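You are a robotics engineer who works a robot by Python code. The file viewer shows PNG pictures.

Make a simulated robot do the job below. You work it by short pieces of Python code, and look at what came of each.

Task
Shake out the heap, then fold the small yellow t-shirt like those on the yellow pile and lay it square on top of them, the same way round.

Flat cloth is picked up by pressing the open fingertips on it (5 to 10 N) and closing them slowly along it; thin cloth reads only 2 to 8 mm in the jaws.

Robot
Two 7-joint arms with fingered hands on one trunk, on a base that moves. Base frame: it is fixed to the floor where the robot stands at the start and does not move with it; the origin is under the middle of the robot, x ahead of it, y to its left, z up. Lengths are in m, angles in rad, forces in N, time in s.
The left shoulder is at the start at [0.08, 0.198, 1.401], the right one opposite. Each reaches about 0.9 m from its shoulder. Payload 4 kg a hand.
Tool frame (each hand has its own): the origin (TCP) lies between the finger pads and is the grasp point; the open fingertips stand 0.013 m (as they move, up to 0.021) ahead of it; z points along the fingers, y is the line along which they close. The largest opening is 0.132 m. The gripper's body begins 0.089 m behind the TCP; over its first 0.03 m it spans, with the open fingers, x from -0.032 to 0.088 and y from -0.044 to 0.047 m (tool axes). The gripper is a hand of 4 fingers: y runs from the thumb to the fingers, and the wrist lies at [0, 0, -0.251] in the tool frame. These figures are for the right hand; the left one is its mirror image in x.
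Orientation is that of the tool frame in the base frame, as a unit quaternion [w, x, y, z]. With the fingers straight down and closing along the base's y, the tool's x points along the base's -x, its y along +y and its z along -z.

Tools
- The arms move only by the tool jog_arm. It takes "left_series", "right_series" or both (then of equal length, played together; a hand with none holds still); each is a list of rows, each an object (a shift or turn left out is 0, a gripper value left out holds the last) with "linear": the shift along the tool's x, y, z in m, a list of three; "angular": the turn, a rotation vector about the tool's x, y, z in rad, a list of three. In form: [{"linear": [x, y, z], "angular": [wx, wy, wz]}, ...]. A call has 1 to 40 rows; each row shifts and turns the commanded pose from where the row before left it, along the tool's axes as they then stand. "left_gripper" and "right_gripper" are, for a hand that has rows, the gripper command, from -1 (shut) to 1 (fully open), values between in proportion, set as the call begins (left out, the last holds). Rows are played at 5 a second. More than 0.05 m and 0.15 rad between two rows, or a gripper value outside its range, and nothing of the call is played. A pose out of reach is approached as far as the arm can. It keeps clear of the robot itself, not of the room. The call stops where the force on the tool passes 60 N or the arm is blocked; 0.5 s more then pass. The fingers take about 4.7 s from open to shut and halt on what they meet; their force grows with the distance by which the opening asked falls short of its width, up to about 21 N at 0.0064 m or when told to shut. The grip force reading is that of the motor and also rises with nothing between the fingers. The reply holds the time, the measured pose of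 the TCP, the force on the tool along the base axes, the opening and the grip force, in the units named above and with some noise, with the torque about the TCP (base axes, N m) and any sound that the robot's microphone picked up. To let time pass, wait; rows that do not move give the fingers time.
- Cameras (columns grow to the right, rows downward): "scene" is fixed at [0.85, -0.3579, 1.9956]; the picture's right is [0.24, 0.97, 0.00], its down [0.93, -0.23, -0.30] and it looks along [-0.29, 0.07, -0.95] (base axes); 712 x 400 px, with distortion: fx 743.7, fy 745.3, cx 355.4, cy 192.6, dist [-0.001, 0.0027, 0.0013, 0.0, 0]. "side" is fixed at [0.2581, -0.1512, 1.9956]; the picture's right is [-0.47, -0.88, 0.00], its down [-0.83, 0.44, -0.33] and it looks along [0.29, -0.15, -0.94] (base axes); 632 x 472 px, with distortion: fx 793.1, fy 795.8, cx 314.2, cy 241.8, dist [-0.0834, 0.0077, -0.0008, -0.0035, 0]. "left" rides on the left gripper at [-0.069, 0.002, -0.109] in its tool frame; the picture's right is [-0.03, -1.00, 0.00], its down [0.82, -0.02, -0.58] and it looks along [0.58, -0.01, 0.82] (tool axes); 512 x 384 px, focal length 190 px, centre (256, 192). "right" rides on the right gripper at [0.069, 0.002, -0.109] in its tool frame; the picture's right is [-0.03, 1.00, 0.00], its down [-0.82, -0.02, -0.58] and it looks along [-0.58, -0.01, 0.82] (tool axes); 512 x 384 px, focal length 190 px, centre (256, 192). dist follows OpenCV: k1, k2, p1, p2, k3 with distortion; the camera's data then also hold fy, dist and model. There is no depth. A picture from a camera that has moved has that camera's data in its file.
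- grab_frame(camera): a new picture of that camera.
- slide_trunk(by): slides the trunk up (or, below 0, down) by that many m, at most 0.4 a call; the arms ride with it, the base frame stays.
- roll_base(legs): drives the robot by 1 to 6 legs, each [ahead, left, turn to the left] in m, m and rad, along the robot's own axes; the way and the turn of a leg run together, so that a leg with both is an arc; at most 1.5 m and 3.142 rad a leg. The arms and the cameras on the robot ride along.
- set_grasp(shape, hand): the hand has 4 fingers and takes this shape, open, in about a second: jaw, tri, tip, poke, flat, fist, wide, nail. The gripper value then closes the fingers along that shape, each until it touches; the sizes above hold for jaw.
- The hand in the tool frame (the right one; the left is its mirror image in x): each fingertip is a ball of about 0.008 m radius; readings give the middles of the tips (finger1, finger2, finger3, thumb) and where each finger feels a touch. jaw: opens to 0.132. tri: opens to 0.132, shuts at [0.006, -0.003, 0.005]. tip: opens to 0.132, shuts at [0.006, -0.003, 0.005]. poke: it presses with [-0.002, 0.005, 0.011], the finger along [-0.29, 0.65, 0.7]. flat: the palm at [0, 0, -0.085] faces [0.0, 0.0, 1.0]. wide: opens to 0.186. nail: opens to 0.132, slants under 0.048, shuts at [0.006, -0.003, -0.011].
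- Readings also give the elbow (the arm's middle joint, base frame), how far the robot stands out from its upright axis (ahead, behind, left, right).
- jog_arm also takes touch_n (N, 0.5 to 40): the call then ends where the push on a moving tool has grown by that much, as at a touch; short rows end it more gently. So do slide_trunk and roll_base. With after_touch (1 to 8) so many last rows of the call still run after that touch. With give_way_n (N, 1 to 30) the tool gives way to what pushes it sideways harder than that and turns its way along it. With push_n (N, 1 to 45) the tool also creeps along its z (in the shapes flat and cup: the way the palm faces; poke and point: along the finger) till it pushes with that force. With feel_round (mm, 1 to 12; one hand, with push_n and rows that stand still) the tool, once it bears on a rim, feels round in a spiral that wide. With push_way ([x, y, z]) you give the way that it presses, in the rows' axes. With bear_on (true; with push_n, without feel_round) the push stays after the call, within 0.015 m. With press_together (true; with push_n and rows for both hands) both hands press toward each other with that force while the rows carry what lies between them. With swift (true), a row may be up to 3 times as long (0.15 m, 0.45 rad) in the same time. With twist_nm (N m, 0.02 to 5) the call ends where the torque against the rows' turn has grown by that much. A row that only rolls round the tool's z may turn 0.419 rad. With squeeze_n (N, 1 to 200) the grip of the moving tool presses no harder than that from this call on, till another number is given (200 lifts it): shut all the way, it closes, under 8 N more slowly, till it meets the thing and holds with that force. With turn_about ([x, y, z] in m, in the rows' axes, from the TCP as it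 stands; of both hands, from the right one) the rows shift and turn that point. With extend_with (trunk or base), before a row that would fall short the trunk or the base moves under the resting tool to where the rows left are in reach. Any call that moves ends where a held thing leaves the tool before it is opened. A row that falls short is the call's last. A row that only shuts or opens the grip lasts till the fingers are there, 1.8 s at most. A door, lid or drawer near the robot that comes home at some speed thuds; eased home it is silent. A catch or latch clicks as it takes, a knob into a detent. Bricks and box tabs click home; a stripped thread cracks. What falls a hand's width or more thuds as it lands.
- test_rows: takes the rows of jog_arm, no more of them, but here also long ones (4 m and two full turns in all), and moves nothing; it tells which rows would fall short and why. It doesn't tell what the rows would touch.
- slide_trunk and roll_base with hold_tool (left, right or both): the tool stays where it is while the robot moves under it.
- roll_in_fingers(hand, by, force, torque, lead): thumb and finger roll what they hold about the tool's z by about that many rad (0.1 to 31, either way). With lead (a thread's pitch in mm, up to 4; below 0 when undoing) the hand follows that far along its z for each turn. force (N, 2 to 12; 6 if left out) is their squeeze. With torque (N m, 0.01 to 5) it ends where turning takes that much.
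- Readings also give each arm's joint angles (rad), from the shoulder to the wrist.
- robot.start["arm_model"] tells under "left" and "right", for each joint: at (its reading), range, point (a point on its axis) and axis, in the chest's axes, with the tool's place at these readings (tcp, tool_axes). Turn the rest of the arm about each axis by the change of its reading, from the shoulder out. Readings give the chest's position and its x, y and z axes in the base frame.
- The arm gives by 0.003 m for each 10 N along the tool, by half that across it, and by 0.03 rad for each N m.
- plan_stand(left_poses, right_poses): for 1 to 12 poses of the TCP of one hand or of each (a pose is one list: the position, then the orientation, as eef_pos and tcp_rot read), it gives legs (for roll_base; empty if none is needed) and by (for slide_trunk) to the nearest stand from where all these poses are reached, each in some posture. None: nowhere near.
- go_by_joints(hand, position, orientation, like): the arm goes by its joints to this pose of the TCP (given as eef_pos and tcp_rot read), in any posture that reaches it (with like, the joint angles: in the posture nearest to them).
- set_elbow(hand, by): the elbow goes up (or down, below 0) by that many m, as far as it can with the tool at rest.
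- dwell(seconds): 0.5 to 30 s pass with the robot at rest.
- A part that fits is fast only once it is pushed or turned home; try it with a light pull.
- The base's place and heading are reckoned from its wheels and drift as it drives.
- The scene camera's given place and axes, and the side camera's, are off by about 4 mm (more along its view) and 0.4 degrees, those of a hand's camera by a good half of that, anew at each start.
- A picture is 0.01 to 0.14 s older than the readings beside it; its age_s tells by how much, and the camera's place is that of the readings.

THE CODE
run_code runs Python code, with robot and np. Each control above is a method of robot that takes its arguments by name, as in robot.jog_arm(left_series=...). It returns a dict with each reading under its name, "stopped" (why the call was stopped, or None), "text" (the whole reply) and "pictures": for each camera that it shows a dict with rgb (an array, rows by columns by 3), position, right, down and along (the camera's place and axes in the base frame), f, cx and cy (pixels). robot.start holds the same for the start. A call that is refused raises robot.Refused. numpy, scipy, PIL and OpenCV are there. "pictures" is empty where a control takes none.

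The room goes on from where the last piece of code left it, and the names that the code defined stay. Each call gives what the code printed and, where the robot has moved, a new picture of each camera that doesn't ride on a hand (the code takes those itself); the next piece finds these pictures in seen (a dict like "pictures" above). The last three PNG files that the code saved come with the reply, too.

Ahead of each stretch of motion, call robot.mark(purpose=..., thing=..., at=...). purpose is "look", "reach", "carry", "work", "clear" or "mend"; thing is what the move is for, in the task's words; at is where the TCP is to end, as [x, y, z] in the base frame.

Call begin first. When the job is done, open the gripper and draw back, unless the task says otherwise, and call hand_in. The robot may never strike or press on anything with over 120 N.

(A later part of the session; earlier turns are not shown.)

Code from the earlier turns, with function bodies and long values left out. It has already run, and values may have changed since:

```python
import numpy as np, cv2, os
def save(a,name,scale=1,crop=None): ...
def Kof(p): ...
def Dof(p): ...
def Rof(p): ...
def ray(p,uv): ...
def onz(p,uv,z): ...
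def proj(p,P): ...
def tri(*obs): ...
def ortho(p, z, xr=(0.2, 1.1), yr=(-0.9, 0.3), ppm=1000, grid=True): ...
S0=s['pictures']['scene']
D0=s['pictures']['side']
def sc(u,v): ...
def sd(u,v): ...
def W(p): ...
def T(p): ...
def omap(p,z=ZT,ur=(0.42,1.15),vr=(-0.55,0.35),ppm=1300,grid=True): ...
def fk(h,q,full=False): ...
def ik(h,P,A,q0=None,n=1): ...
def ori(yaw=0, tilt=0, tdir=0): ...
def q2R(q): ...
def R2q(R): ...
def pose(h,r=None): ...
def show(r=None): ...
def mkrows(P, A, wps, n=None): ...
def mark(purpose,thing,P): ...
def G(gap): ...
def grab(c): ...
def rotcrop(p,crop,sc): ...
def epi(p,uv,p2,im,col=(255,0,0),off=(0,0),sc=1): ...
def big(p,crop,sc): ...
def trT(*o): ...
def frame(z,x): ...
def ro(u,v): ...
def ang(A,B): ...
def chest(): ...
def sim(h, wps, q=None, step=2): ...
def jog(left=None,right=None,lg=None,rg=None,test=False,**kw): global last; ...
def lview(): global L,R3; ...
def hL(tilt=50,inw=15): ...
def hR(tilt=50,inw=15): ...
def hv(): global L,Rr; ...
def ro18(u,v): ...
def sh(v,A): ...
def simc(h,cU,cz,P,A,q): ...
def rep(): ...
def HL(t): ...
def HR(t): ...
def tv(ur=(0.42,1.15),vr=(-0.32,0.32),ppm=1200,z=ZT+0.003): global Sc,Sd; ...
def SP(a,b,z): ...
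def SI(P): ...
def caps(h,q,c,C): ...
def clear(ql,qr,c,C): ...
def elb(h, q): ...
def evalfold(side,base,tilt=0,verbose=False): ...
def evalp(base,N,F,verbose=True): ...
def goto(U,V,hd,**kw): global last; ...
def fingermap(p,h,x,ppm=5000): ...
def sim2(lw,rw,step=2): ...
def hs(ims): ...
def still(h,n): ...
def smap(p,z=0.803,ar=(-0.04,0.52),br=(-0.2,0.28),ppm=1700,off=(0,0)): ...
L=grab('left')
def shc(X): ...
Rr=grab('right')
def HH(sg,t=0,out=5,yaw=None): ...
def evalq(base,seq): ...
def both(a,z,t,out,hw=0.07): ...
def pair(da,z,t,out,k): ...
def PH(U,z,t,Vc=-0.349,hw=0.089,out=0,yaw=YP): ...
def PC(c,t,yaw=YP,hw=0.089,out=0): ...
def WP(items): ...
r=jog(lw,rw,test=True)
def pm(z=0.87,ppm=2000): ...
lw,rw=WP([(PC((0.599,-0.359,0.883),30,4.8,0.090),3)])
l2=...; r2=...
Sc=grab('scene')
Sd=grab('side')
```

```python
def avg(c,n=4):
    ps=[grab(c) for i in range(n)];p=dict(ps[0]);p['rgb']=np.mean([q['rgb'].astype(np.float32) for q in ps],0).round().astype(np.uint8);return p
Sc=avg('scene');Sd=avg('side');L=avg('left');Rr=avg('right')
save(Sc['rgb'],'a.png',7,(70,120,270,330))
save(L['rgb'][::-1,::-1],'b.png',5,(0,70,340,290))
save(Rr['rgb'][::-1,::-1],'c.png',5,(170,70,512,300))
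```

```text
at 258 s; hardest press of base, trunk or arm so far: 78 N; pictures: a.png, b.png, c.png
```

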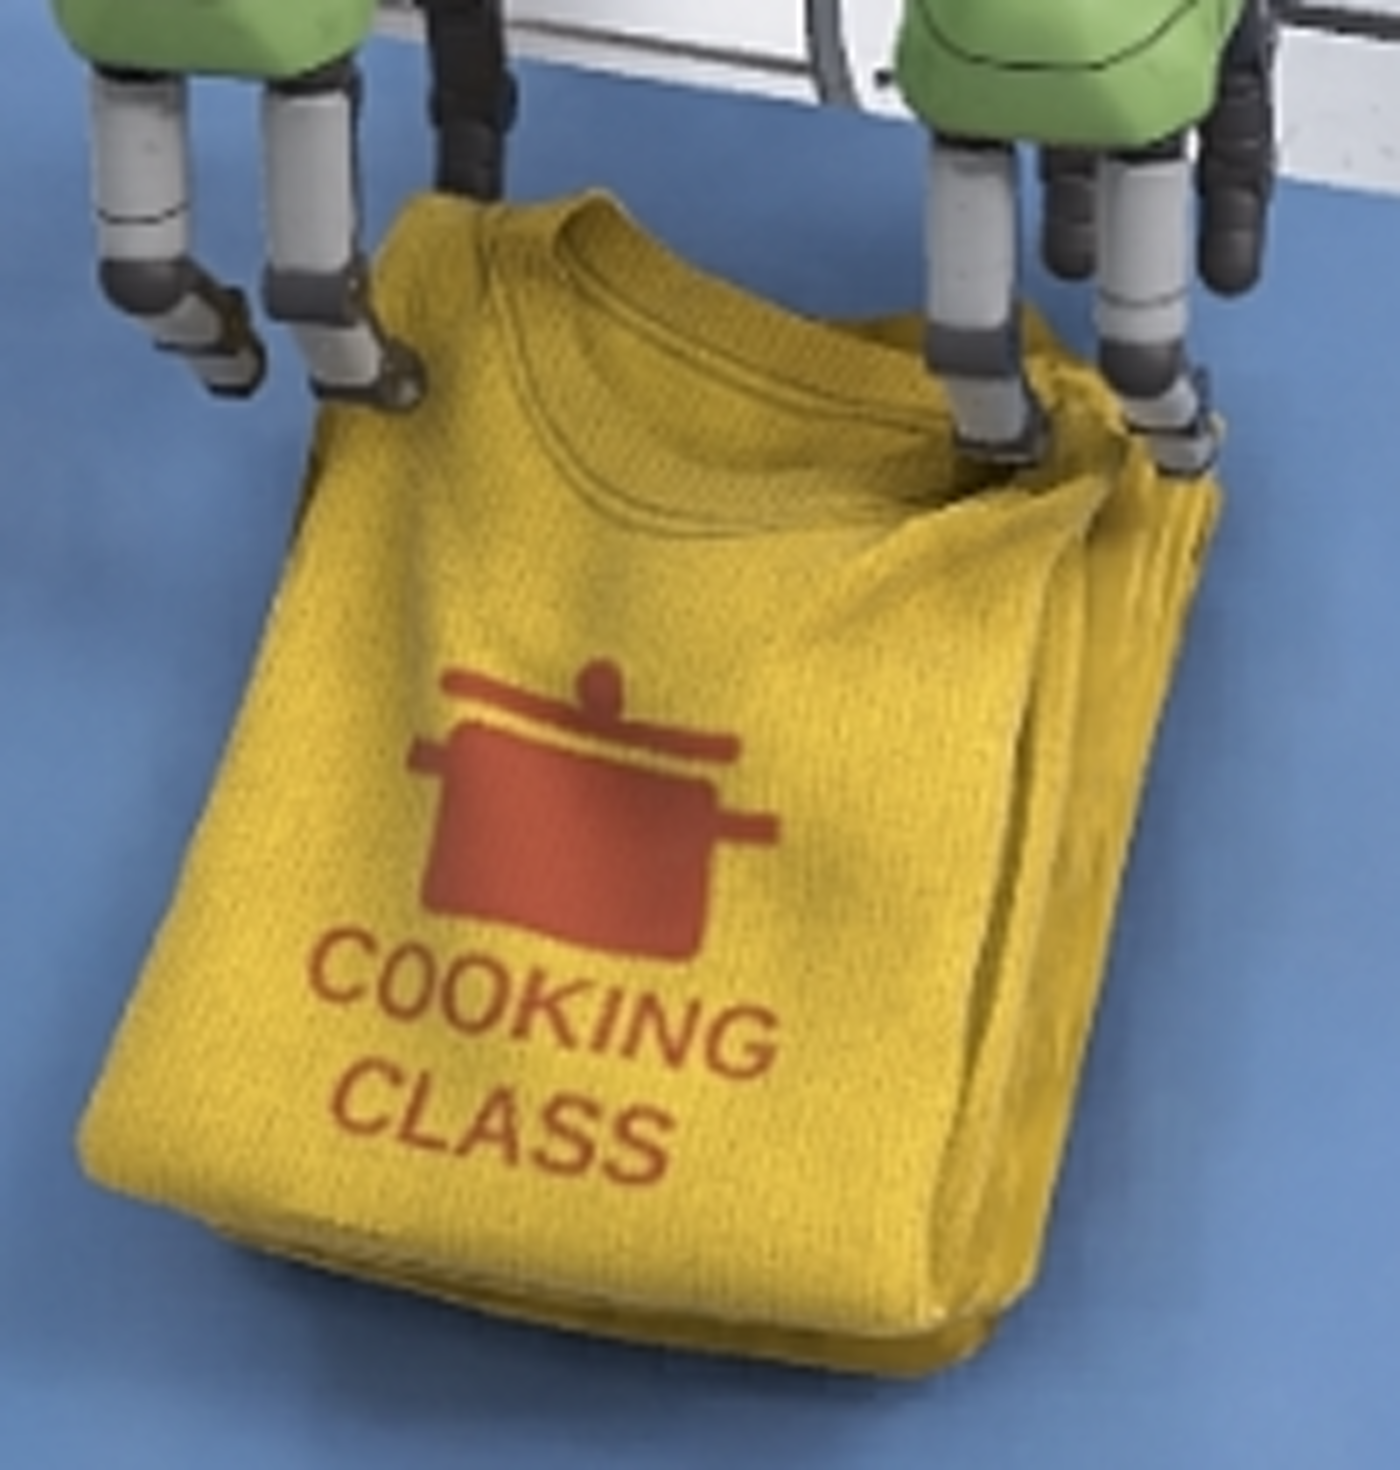

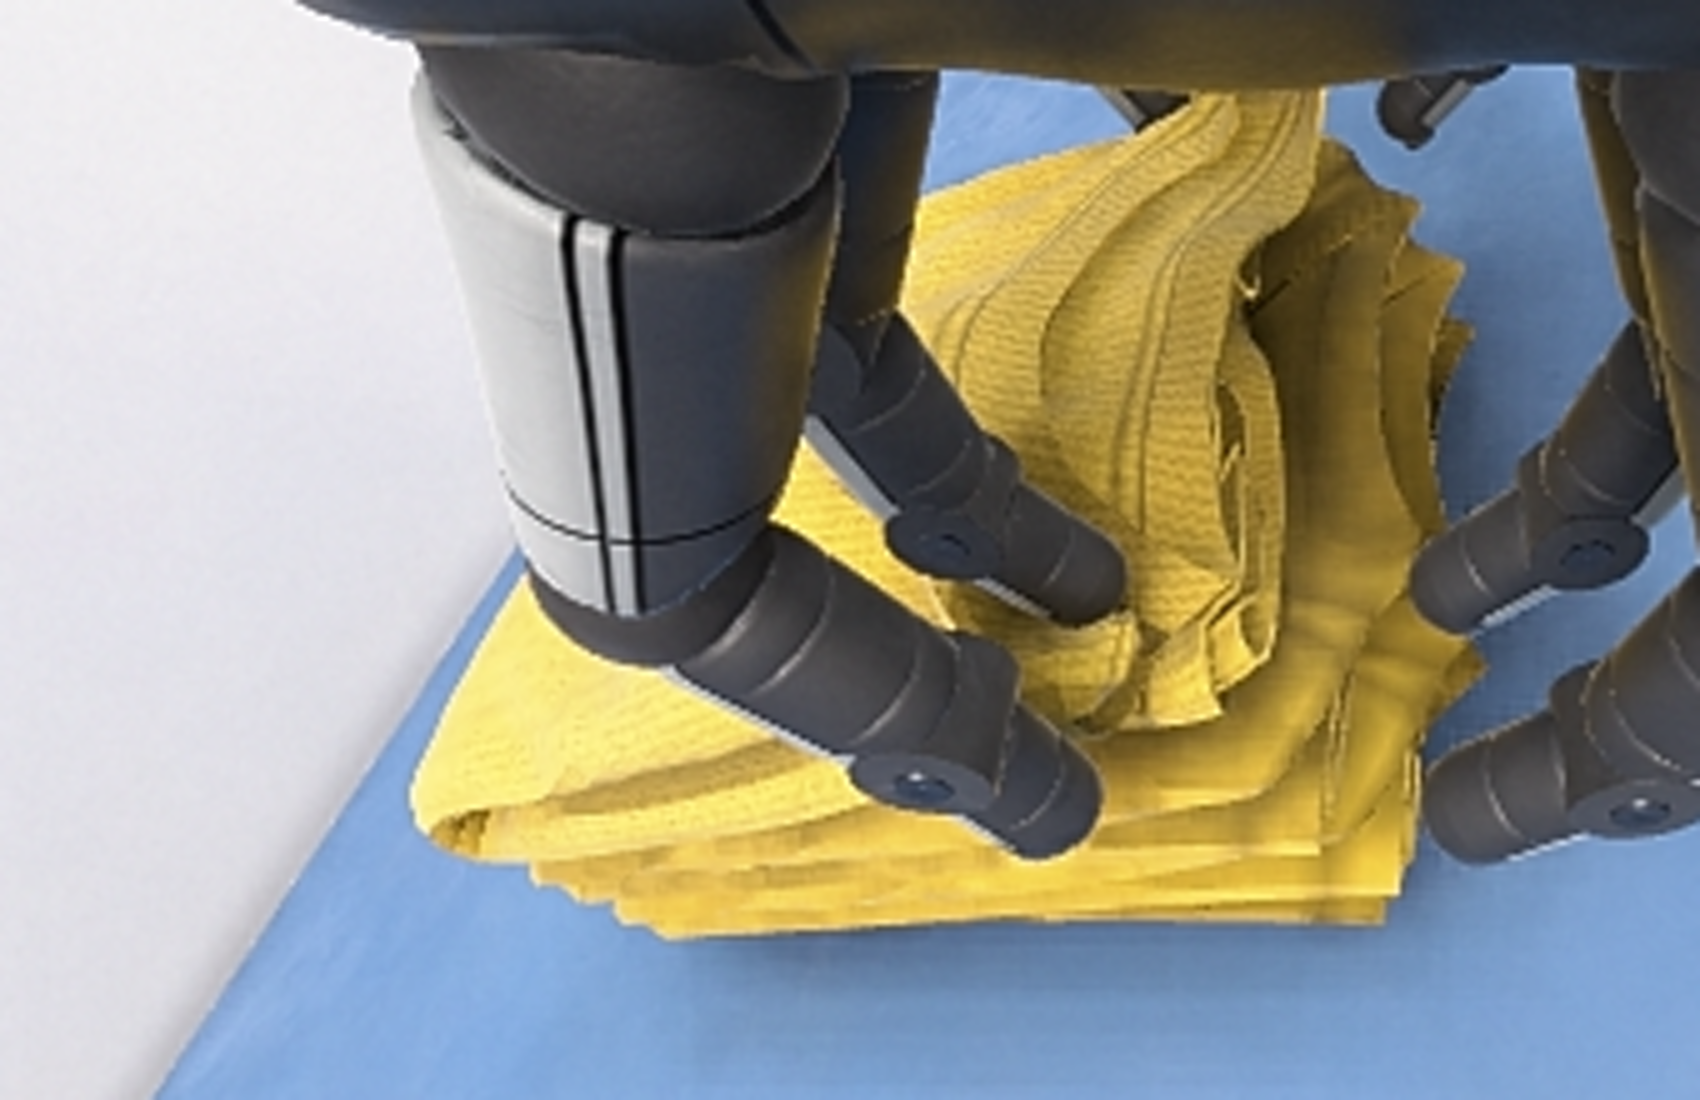

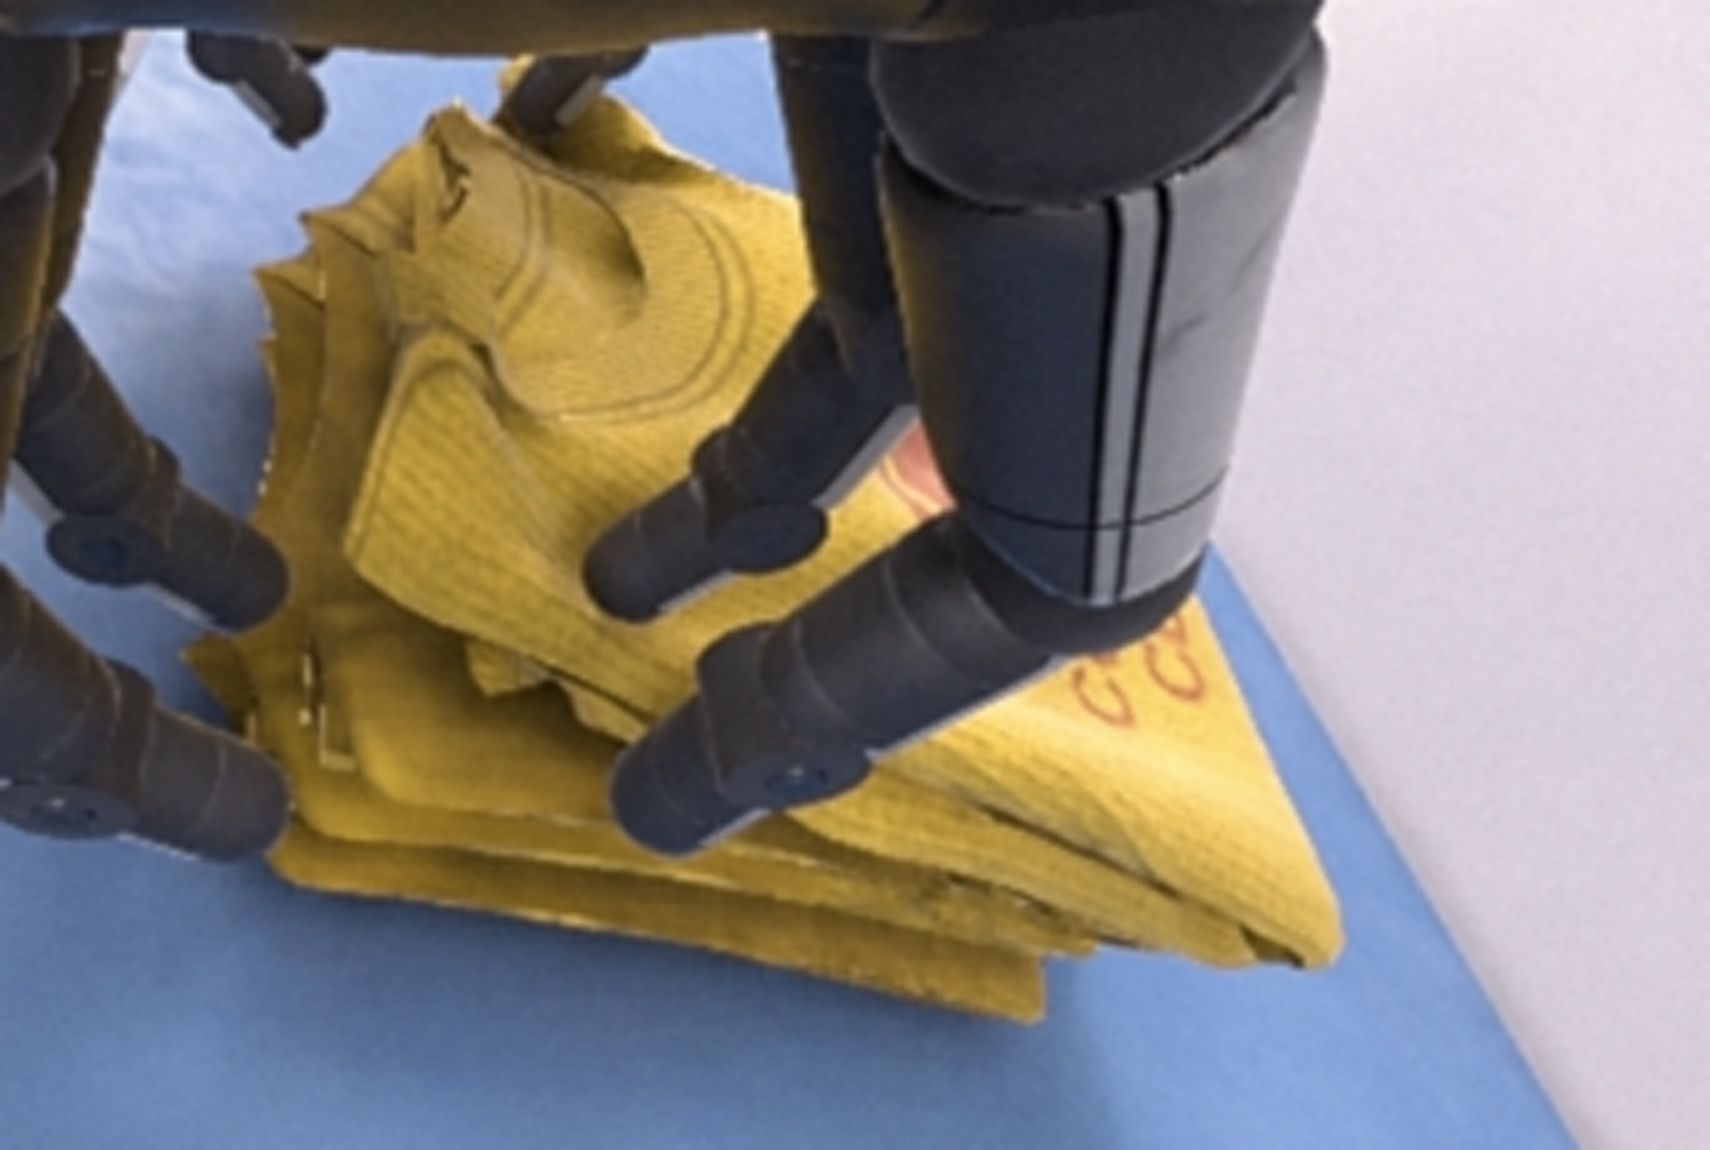

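```python
mark('work','small yellow t-shirt',(0.563,-0.355,0.868))
lw=[(np.array((0.566,-0.272,0.912)),HH(1,18,2,2),4),(np.array((0.562,-0.286,0.914)),HH(1,12,4,1),3),(np.array((0.561,-0.286,0.888)),HH(1,12,4,1),3)]
rw=[(np.array((0.577,-0.448,0.912)),HH(-1,18,2,2),4),(np.array((0.566,-0.425,0.914)),HH(-1,12,4,1),3),(np.array((0.562,-0.425,0.888)),HH(-1,12,4,1),3)]
sim2(lw,rw);r=jog(lw,rw,test=True)
```

```text
clear 0.064 zmin 0.93 | l e0.000 [-0.44 -0.69  1.36  1.41  0.69 -2.23 -1.93] el[-0.02  0.24] r0.04 m0.008 | r e0.000 [-0.24 -0.67  1.26  1.53  0.79 -2.27 -2.12] el[-0.02  0.22] r0.04 m0.007
clear 0.032 zmin 0.96 | l e0.000 [-0.42 -0.65  1.45  1.26  0.84 -2.34 -1.86] el[-0.01  0.24] r0.04 m0.005 | r e0.000 [-0.28 -0.66  1.39  1.37  0.92 -2.39 -1.97] el[-0.02  0.22] r0.04 m0.009
clear 0.032 zmin 0.95 | l e0.000 [-0.42 -0.64  1.37  1.29  0.78 -2.25 -1.92] el[-0.01  0.24] r0.00 m0.009 | r e0.000 [-0.28 -0.66  1.3   1.41  0.86 -2.3  -2.03] el[-0.02  0.22] r0.00 m0.009
every row is in reach
at 258 s; hardest press of base, trunk or arm so far: 78 N; pictures: scene, side
```

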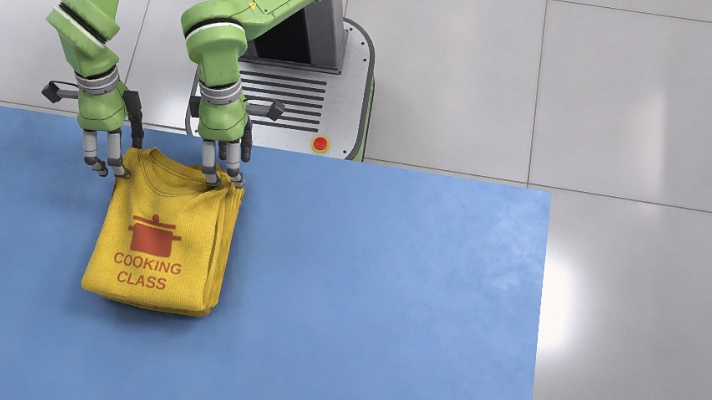

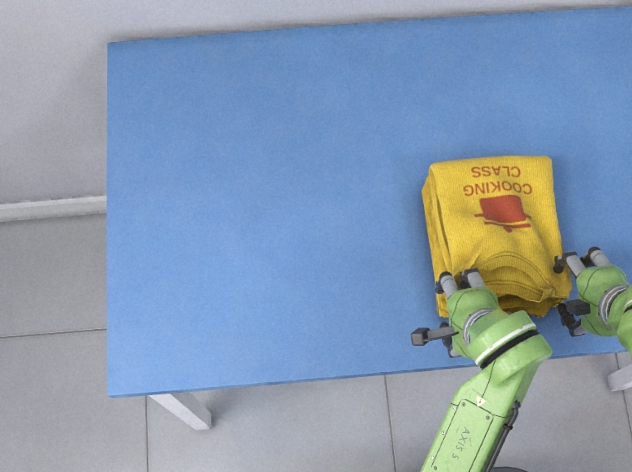

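```python
jog(lw[:2],rw[:2])
Sc=avg('scene');Sd=avg('side');L=avg('left');Rr=avg('right');pm(0.885)
save(np.hstack([L['rgb'][::-1,::-1][70:290,110:370],Rr['rgb'][::-1,::-1][70:290,140:400]]),'c.png',3.5)
save(Sc['rgb'],'a.png',6,(70,110,270,330))
```

```text
t 260.3 stopped None chest [ 0.131 -0.337  1.272]
left [ 0.5624 -0.2859  0.913 ] z [ 0.21 -0.07 -0.98] y [-0.98 -0.02 -0.21] F [ 0.6 -0.7  0. ] gap 0.0414 gf 0.1 q [-0.42 -0.65  1.44  1.28  0.84 -2.34 -1.86]
right [ 0.5661 -0.4255  0.9143] z [ 0.21  0.07 -0.98] y [-0.98 -0.02 -0.21] F [ 1.3 -1.5 -0.3] gap 0.0428 gf 0.0 q [-0.29 -0.66  1.38  1.39  0.92 -2.41 -1.95]
at 260 s; hardest press of base, trunk or arm so far: 78 N; pictures: scene, side, b.png, c.png, a.png
```

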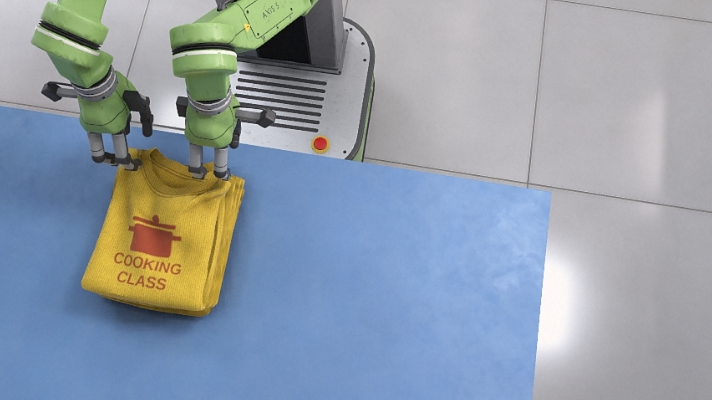

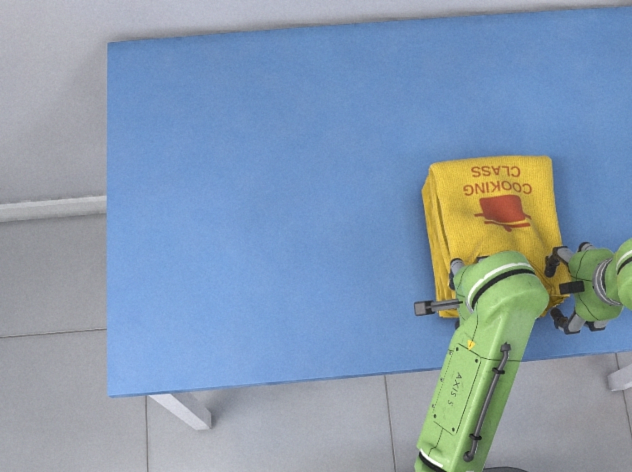

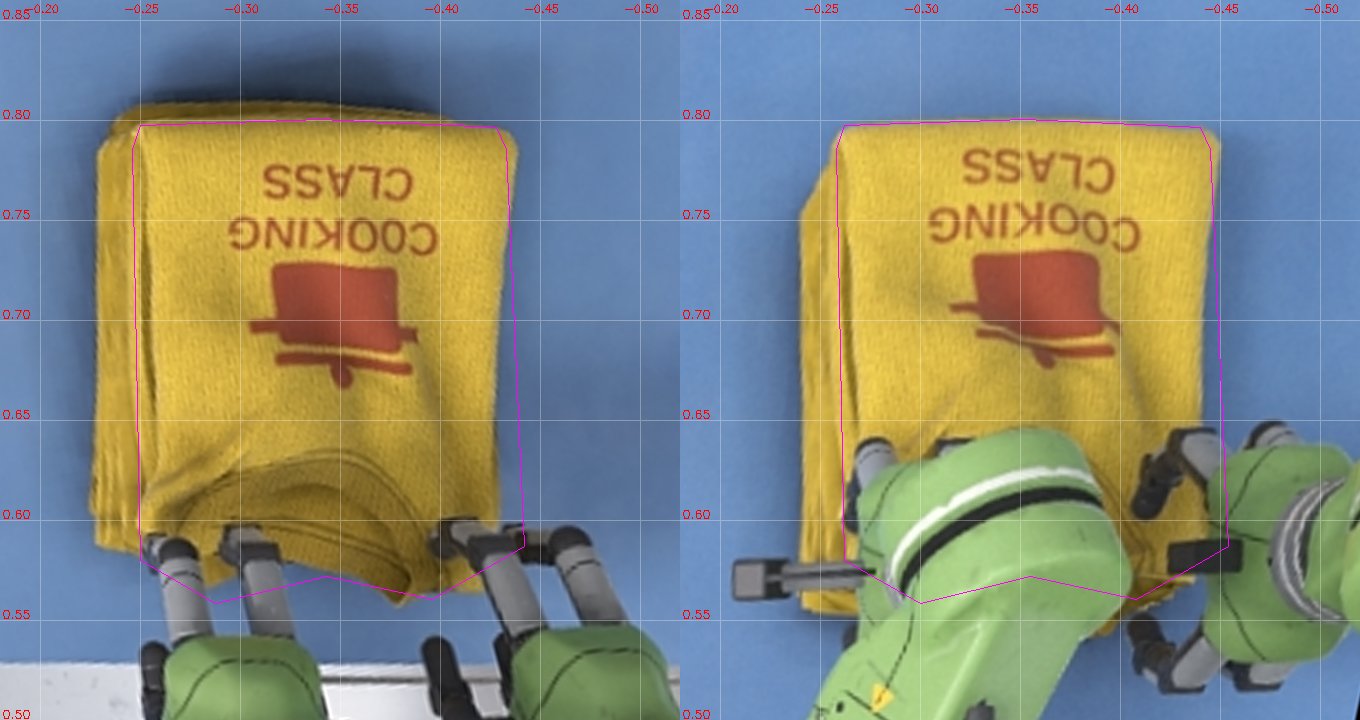

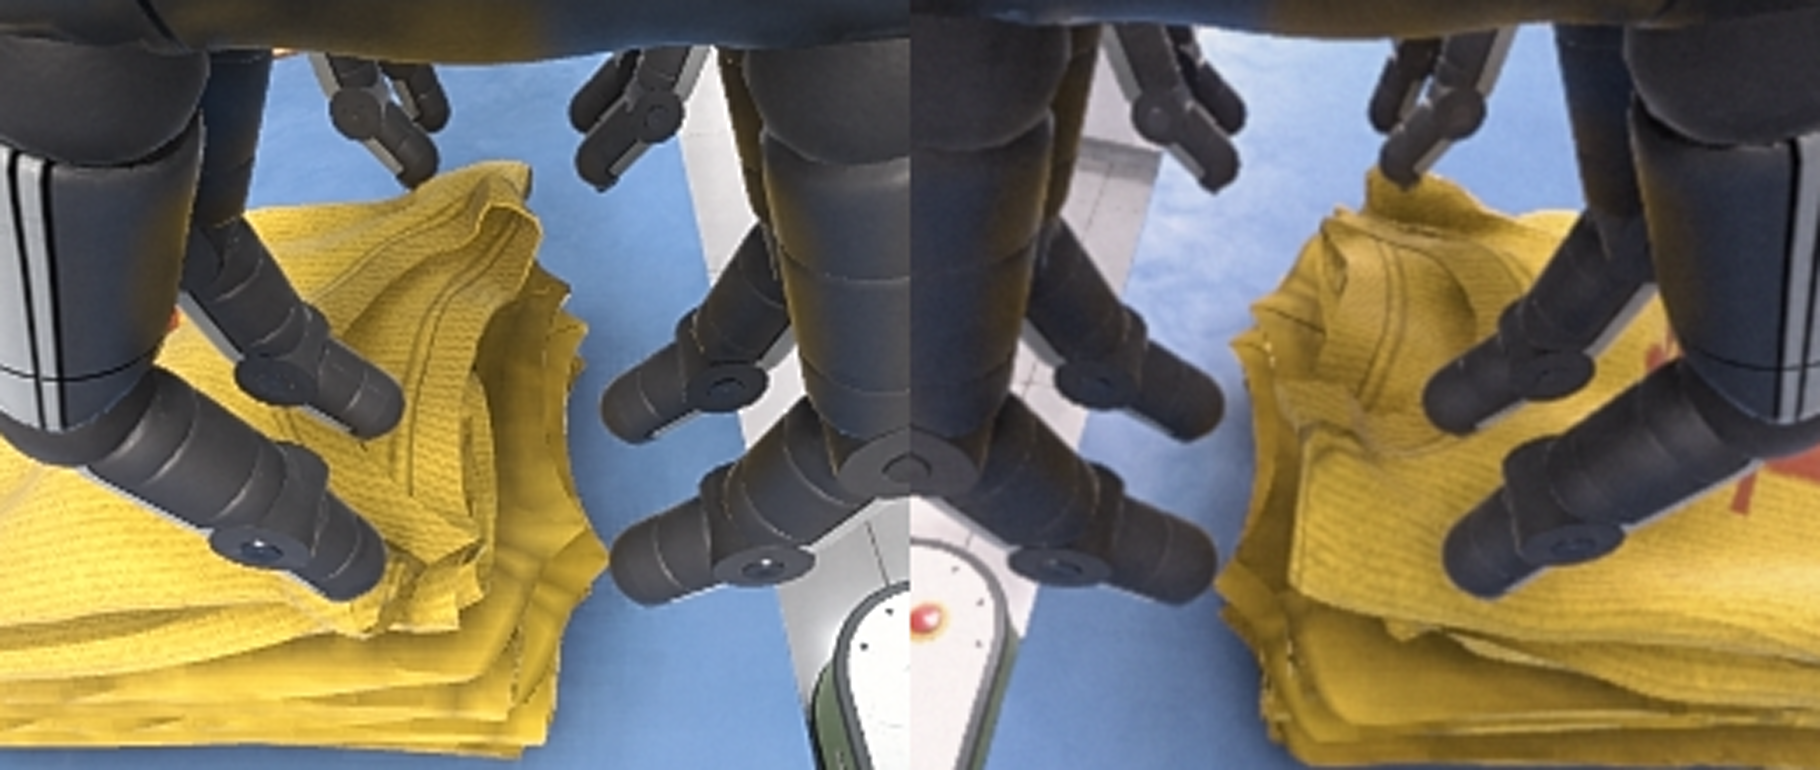

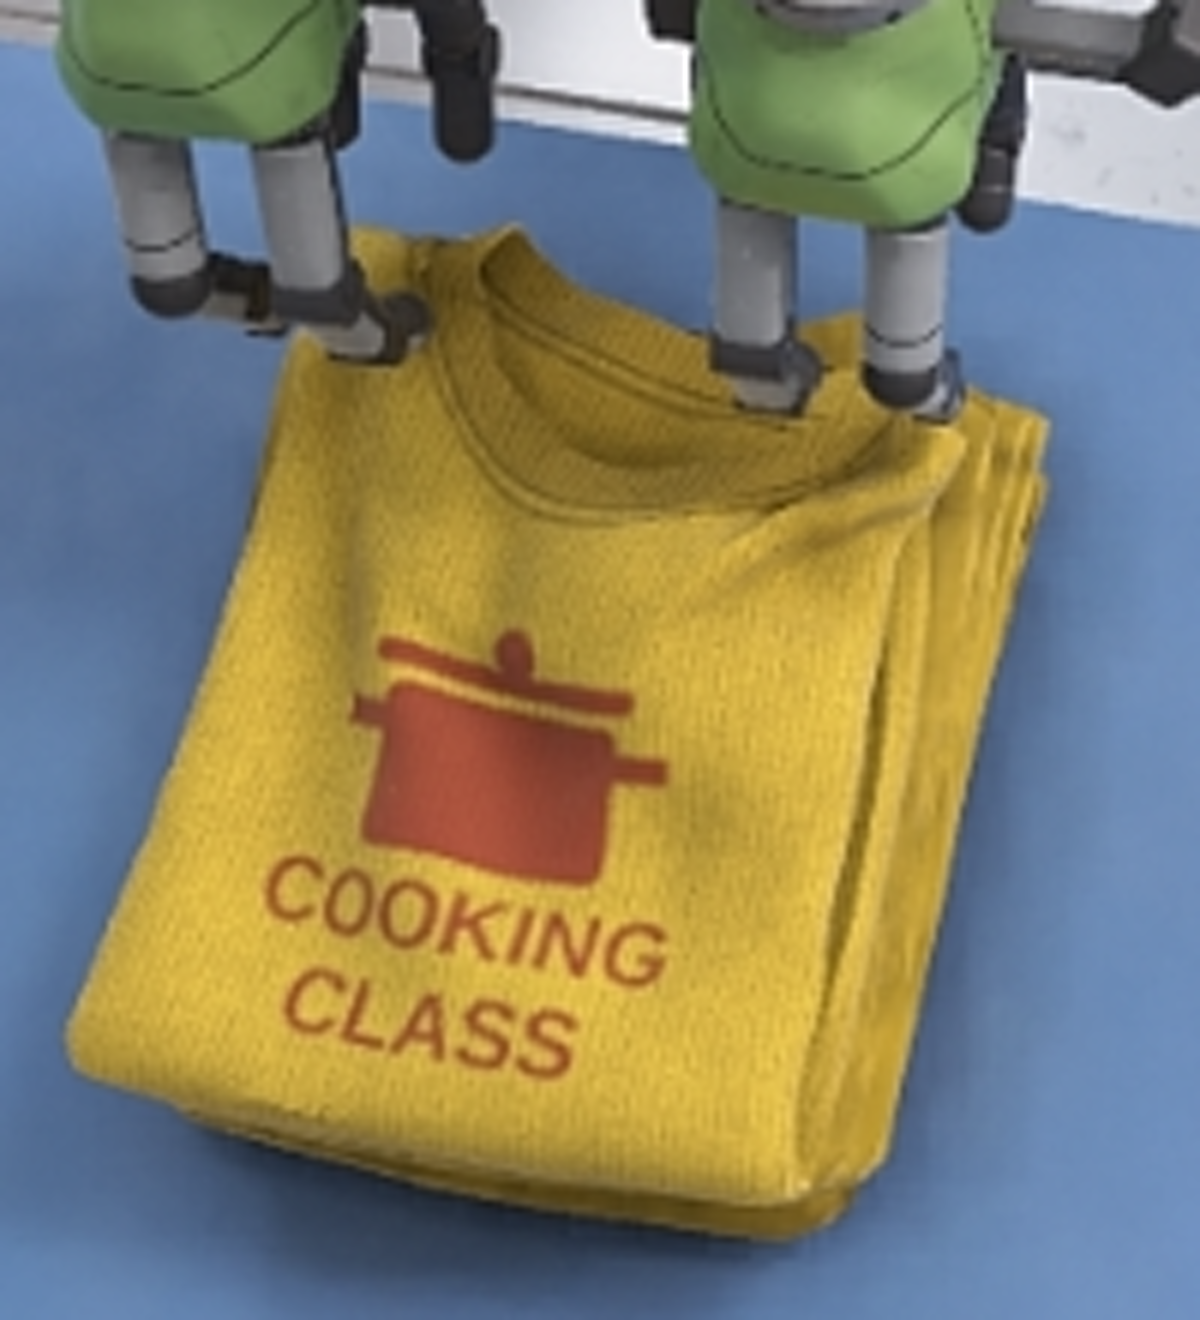

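```python
AL=HH(1,12,4,1);AR=HH(-1,12,4,1)
jog([(np.array((0.567,-0.287,0.890)),AL,3),(np.array((0.566,-0.287,0.876)),AL,3)],[(np.array((0.563,-0.420,0.890)),AR,3),(np.array((0.561,-0.420,0.876)),AR,3)])
jog(still('left',5),still('right',5),push_n=4)
L=avg('left',2);Rr=avg('right',2)
save(np.hstack([L['rgb'][::-1,::-1][70:290,110:370],Rr['rgb'][::-1,::-1][70:290,140:400]]),'a.png',3.5)
Pl=pose('left')[0];Pr=pose('right')[0]
mark('clear','small yellow t-shirt',(0.565,-0.355,0.93))
jog([(Pl+[0,0,0.02],AL,3),(Pl+[0,0.004,0.06],AL,3)],[(Pr+[0,0,0.02],AR,3),(Pr+[0,-0.008,0.06],AR,3)])
Sc=avg('scene');Sd=avg('side');L=avg('left');Rr=avg('right');pm(0.88)
save(np.hstack([L['rgb'][::-1,::-1][70:330,30:370],Rr['rgb'][::-1,::-1][70:330,140:480]]),'c.png',2.7)
```

```text
t 262.0 stopped None chest [ 0.13  -0.337  1.269]
left [ 0.5654 -0.2874  0.8771] z [ 0.21 -0.06 -0.98] y [-0.98 -0.02 -0.21] F [-1.3 -0.7  2.1] gap 0.0414 gf 0.1 q [-0.42 -0.62  1.33  1.3   0.77 -2.22 -1.93]
right [ 0.5606 -0.4195  0.8774] z [ 0.21  0.08 -0.97] y [-0.98 -0.02 -0.21] F [ 0.5 -1.1  4.4] gap 0.0432 gf 0.0 q [-0.3  -0.65  1.25  1.44  0.84 -2.29 -2.02]
t 263.6 stopped None chest [ 0.13  -0.337  1.269]
left [ 0.566  -0.2876  0.8766] z [ 0.21 -0.07 -0.97] y [-0.98 -0.02 -0.21] F [-0.6 -0.4  3.4] gap 0.0437 gf 0.1 q [-0.42 -0.62  1.32  1.3   0.76 -2.22 -1.94]
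right [ 0.5608 -0.4194  0.8776] z [ 0.21  0.08 -0.97] y [-0.98 -0.02 -0.21] F [ 1.1 -1.1  3.9] gap 0.0435 gf 0.1 q [-0.3  -0.65  1.25  1.44  0.84 -2.29 -2.02]
t 265.3 stopped None chest [ 0.131 -0.337  1.269]
left [ 0.5661 -0.283   0.9345] z [ 0.21 -0.07 -0.98] y [-0.98 -0.02 -0.2 ] F [ 0.1 -0.5 -1.5] gap 0.0414 gf 0.1 q [-0.4  -0.65  1.53  1.23  0.91 -2.42 -1.82]
right [ 0.561  -0.4269  0.9367] z [ 0.2   0.08 -0.98] y [-0.98 -0.02 -0.21] F [-0.2  0.2 -1.5] gap 0.0437 gf 0.0 q [-0.28 -0.7   1.48  1.37  0.99 -2.49 -1.89]
at 265 s; hardest press of base, trunk or arm so far: 78 N; pictures: scene, side, a.png, b.png, c.png
```

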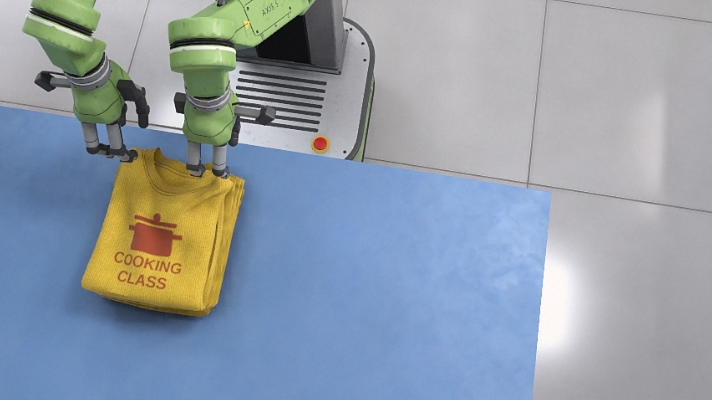

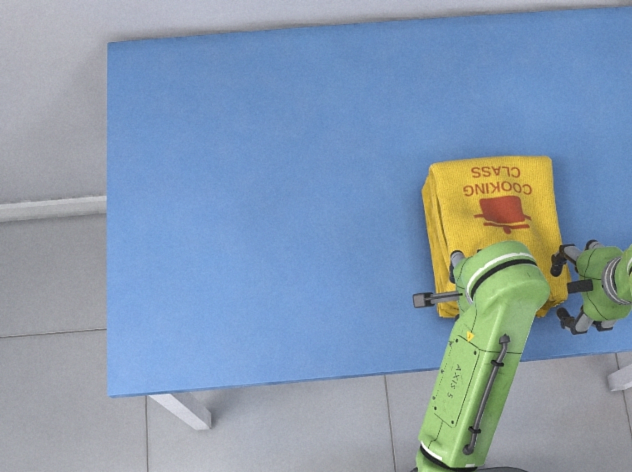

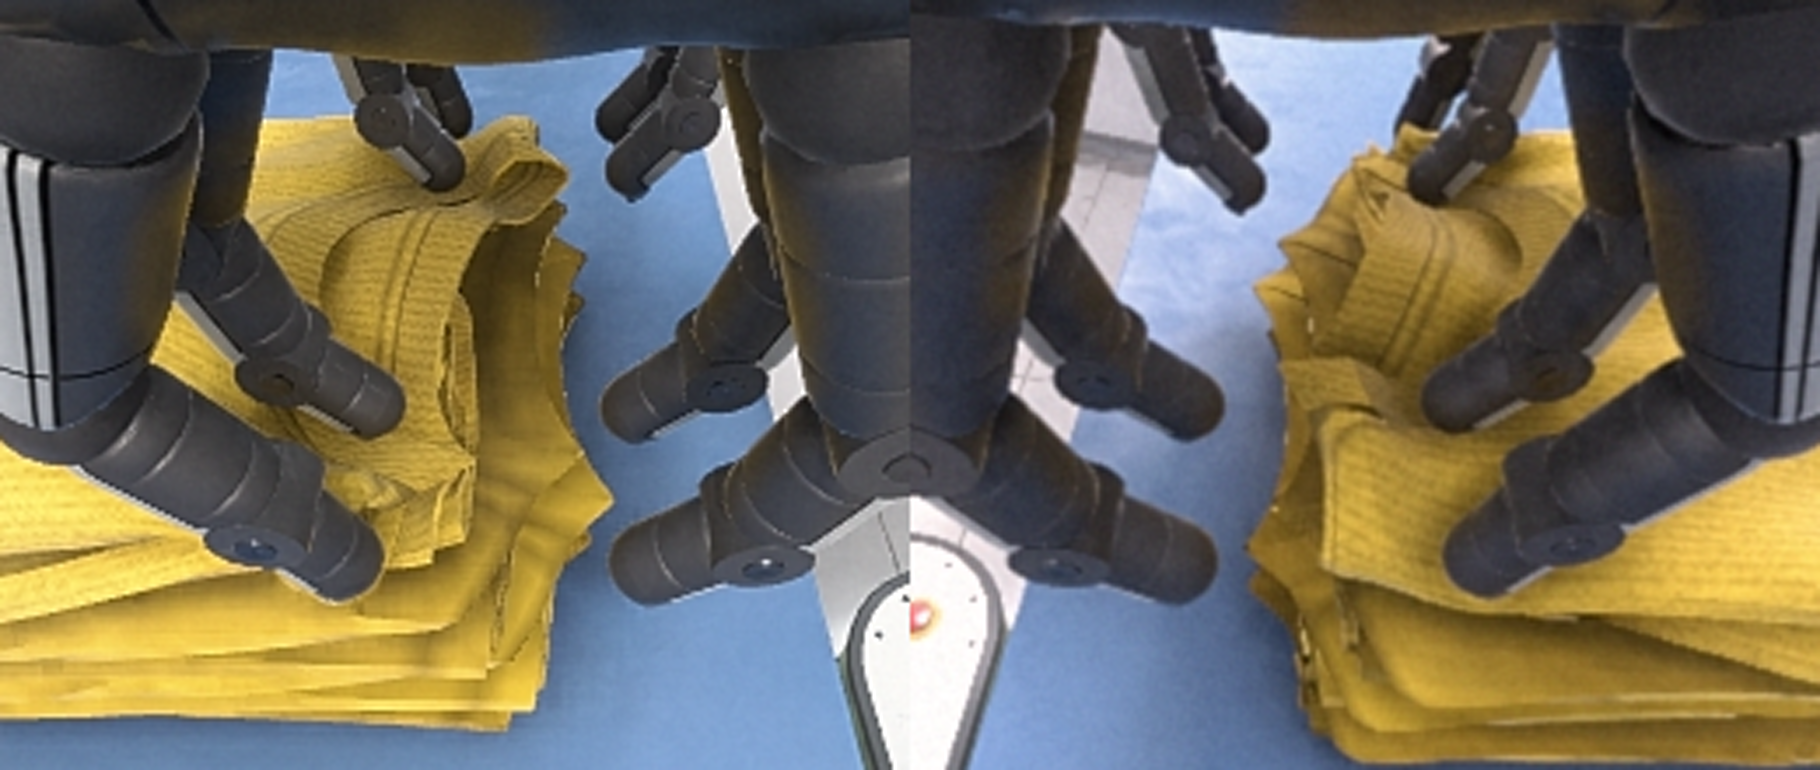

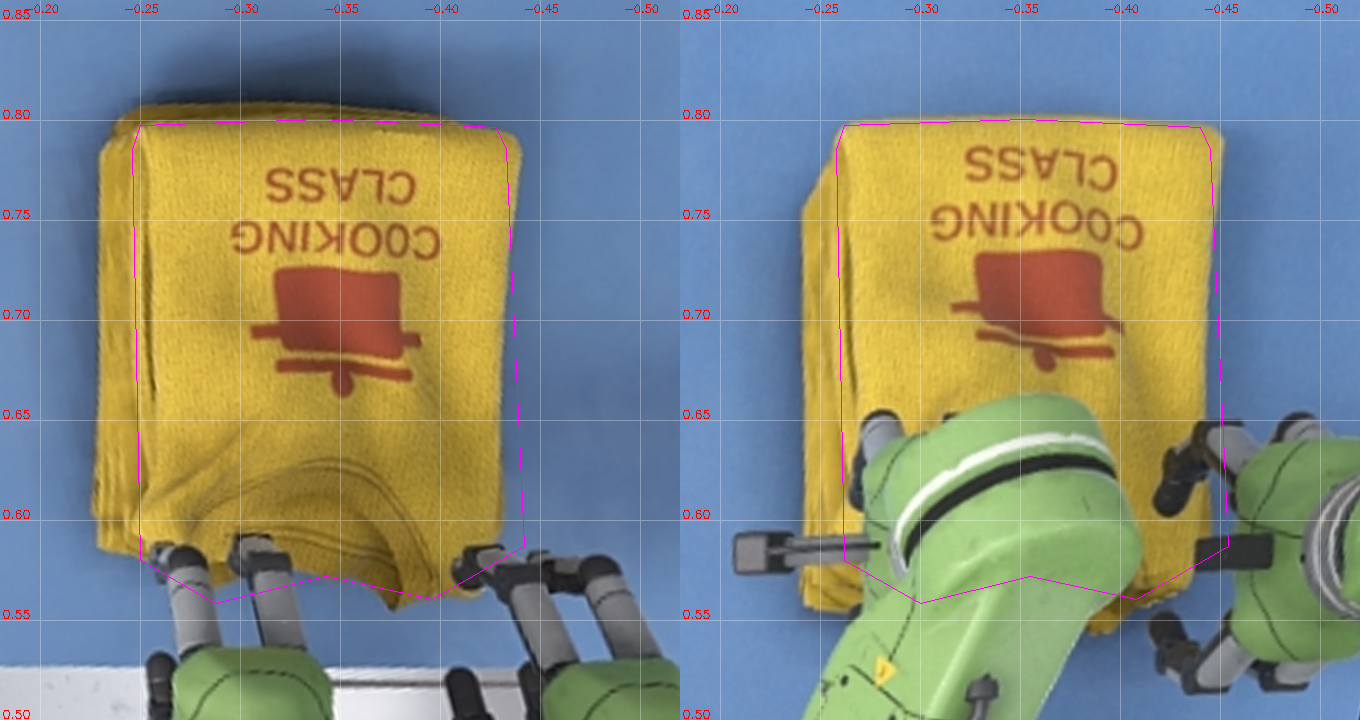

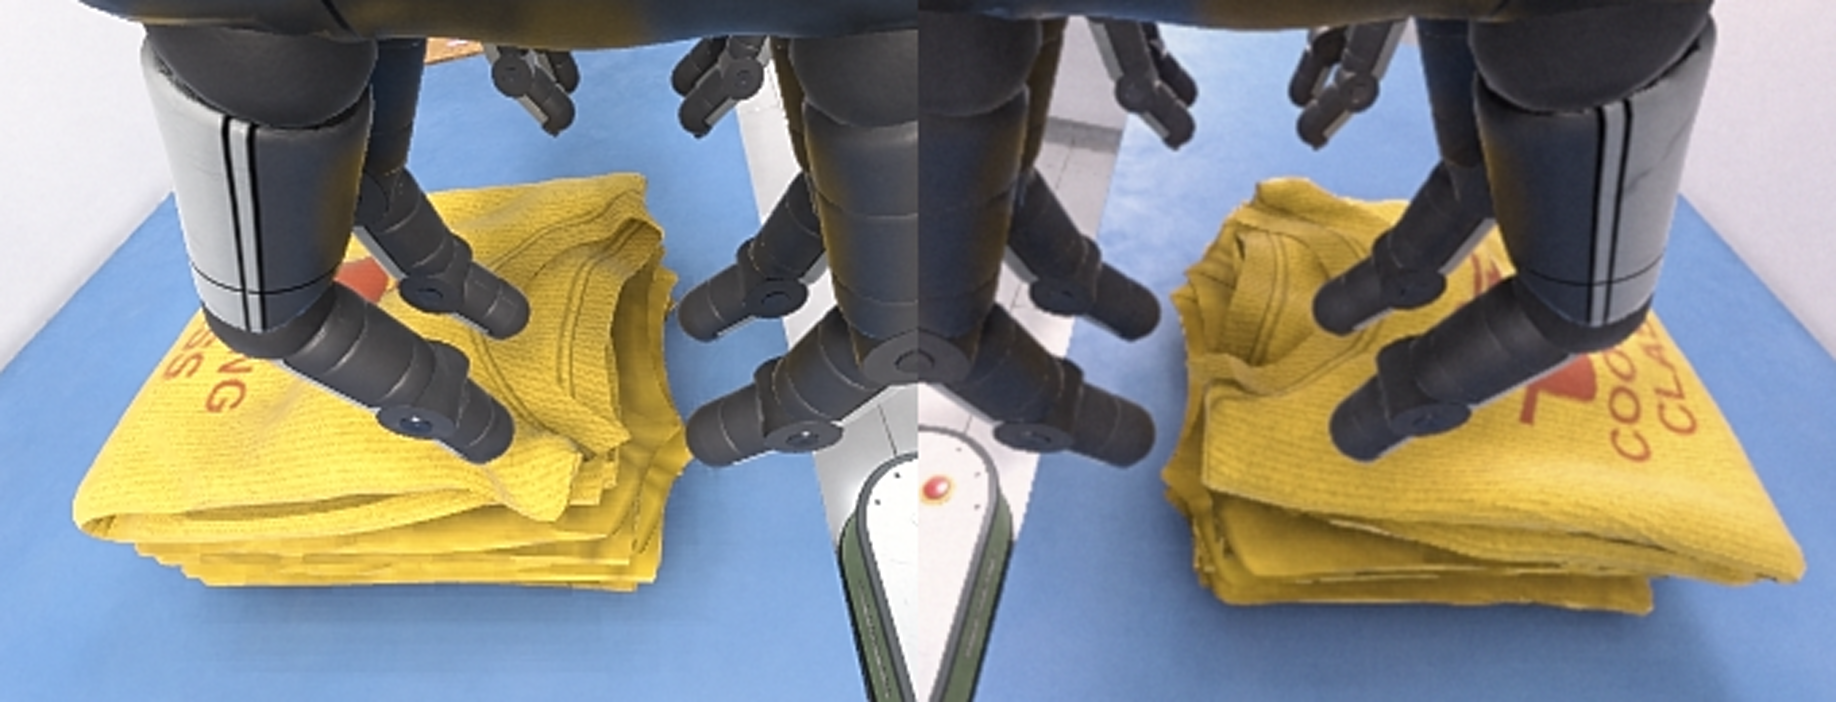

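```python
def redmap(p,z,ur,vr,ppm=2000):
    im=omap(p,z,ur,vr,ppm,False).astype(np.float32);return im[...,1]/(im[...,0]+1)
def sweep(pa,pb,U,V,ru=0.02,rv=0.03,zs=np.arange(0.84,0.92,0.002)):
    best=(-1,)
    for z in zs:
        a=redmap(pa,z,(U-ru,U+ru),(V-rv,V+rv))
        b=redmap(pb,z,(U-ru,U+ru),(V-rv-0.018,V+rv-0.004))
        m=cv2.matchTemplate(b,a,cv2.TM_CCOEFF_NORMED)
        if m.max()>best[0]:best=(round(float(m.max()),2),round(float(z),3),int(m.argmax()))
    return best
for nm,pa,pb in(('pile',S0,D0),('now',Sc,Sd)):
    print(nm)
    for U,V in[(0.77,-0.33),(0.77,-0.37),(0.74,-0.31),(0.74,-0.39),(0.725,-0.35),(0.69,-0.32),(0.685,-0.35),(0.685,-0.385)]:
        print(U,V,sweep(pa,pb,U,V,0.016,0.02))
save(L['rgb'][::-1,::-1],'b.png',5,(30,110,330,310))
save(Rr['rgb'][::-1,::-1],'c.png',5,(200,110,490,320))
```

```text
pile
0.77 -0.33 (0.95, 0.86, 13)
0.77 -0.37 (0.94, 0.862, 13)
0.74 -0.31 (0.99, 0.858, 13)
0.74 -0.39 (0.98, 0.86, 14)
0.725 -0.35 (0.99, 0.86, 15)
0.69 -0.32 (1.0, 0.858, 15)
0.685 -0.35 (0.99, 0.86, 15)
0.685 -0.385 (0.99, 0.86, 15)
now
0.77 -0.33 (0.97, 0.898, 13)
0.77 -0.37 (0.89, 0.894, 14)
0.74 -0.31 (0.95, 0.894, 13)
0.74 -0.39 (0.82, 0.892, 15)
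0.725 -0.35 (0.94, 0.898, 14)
0.69 -0.32 (0.85, 0.902, 13)
0.685 -0.35 (0.86, 0.896, 16)
0.685 -0.385 (0.94, 0.898, 14)
at 265 s; hardest press of base, trunk or arm so far: 78 N; pictures: b.png, c.png
```

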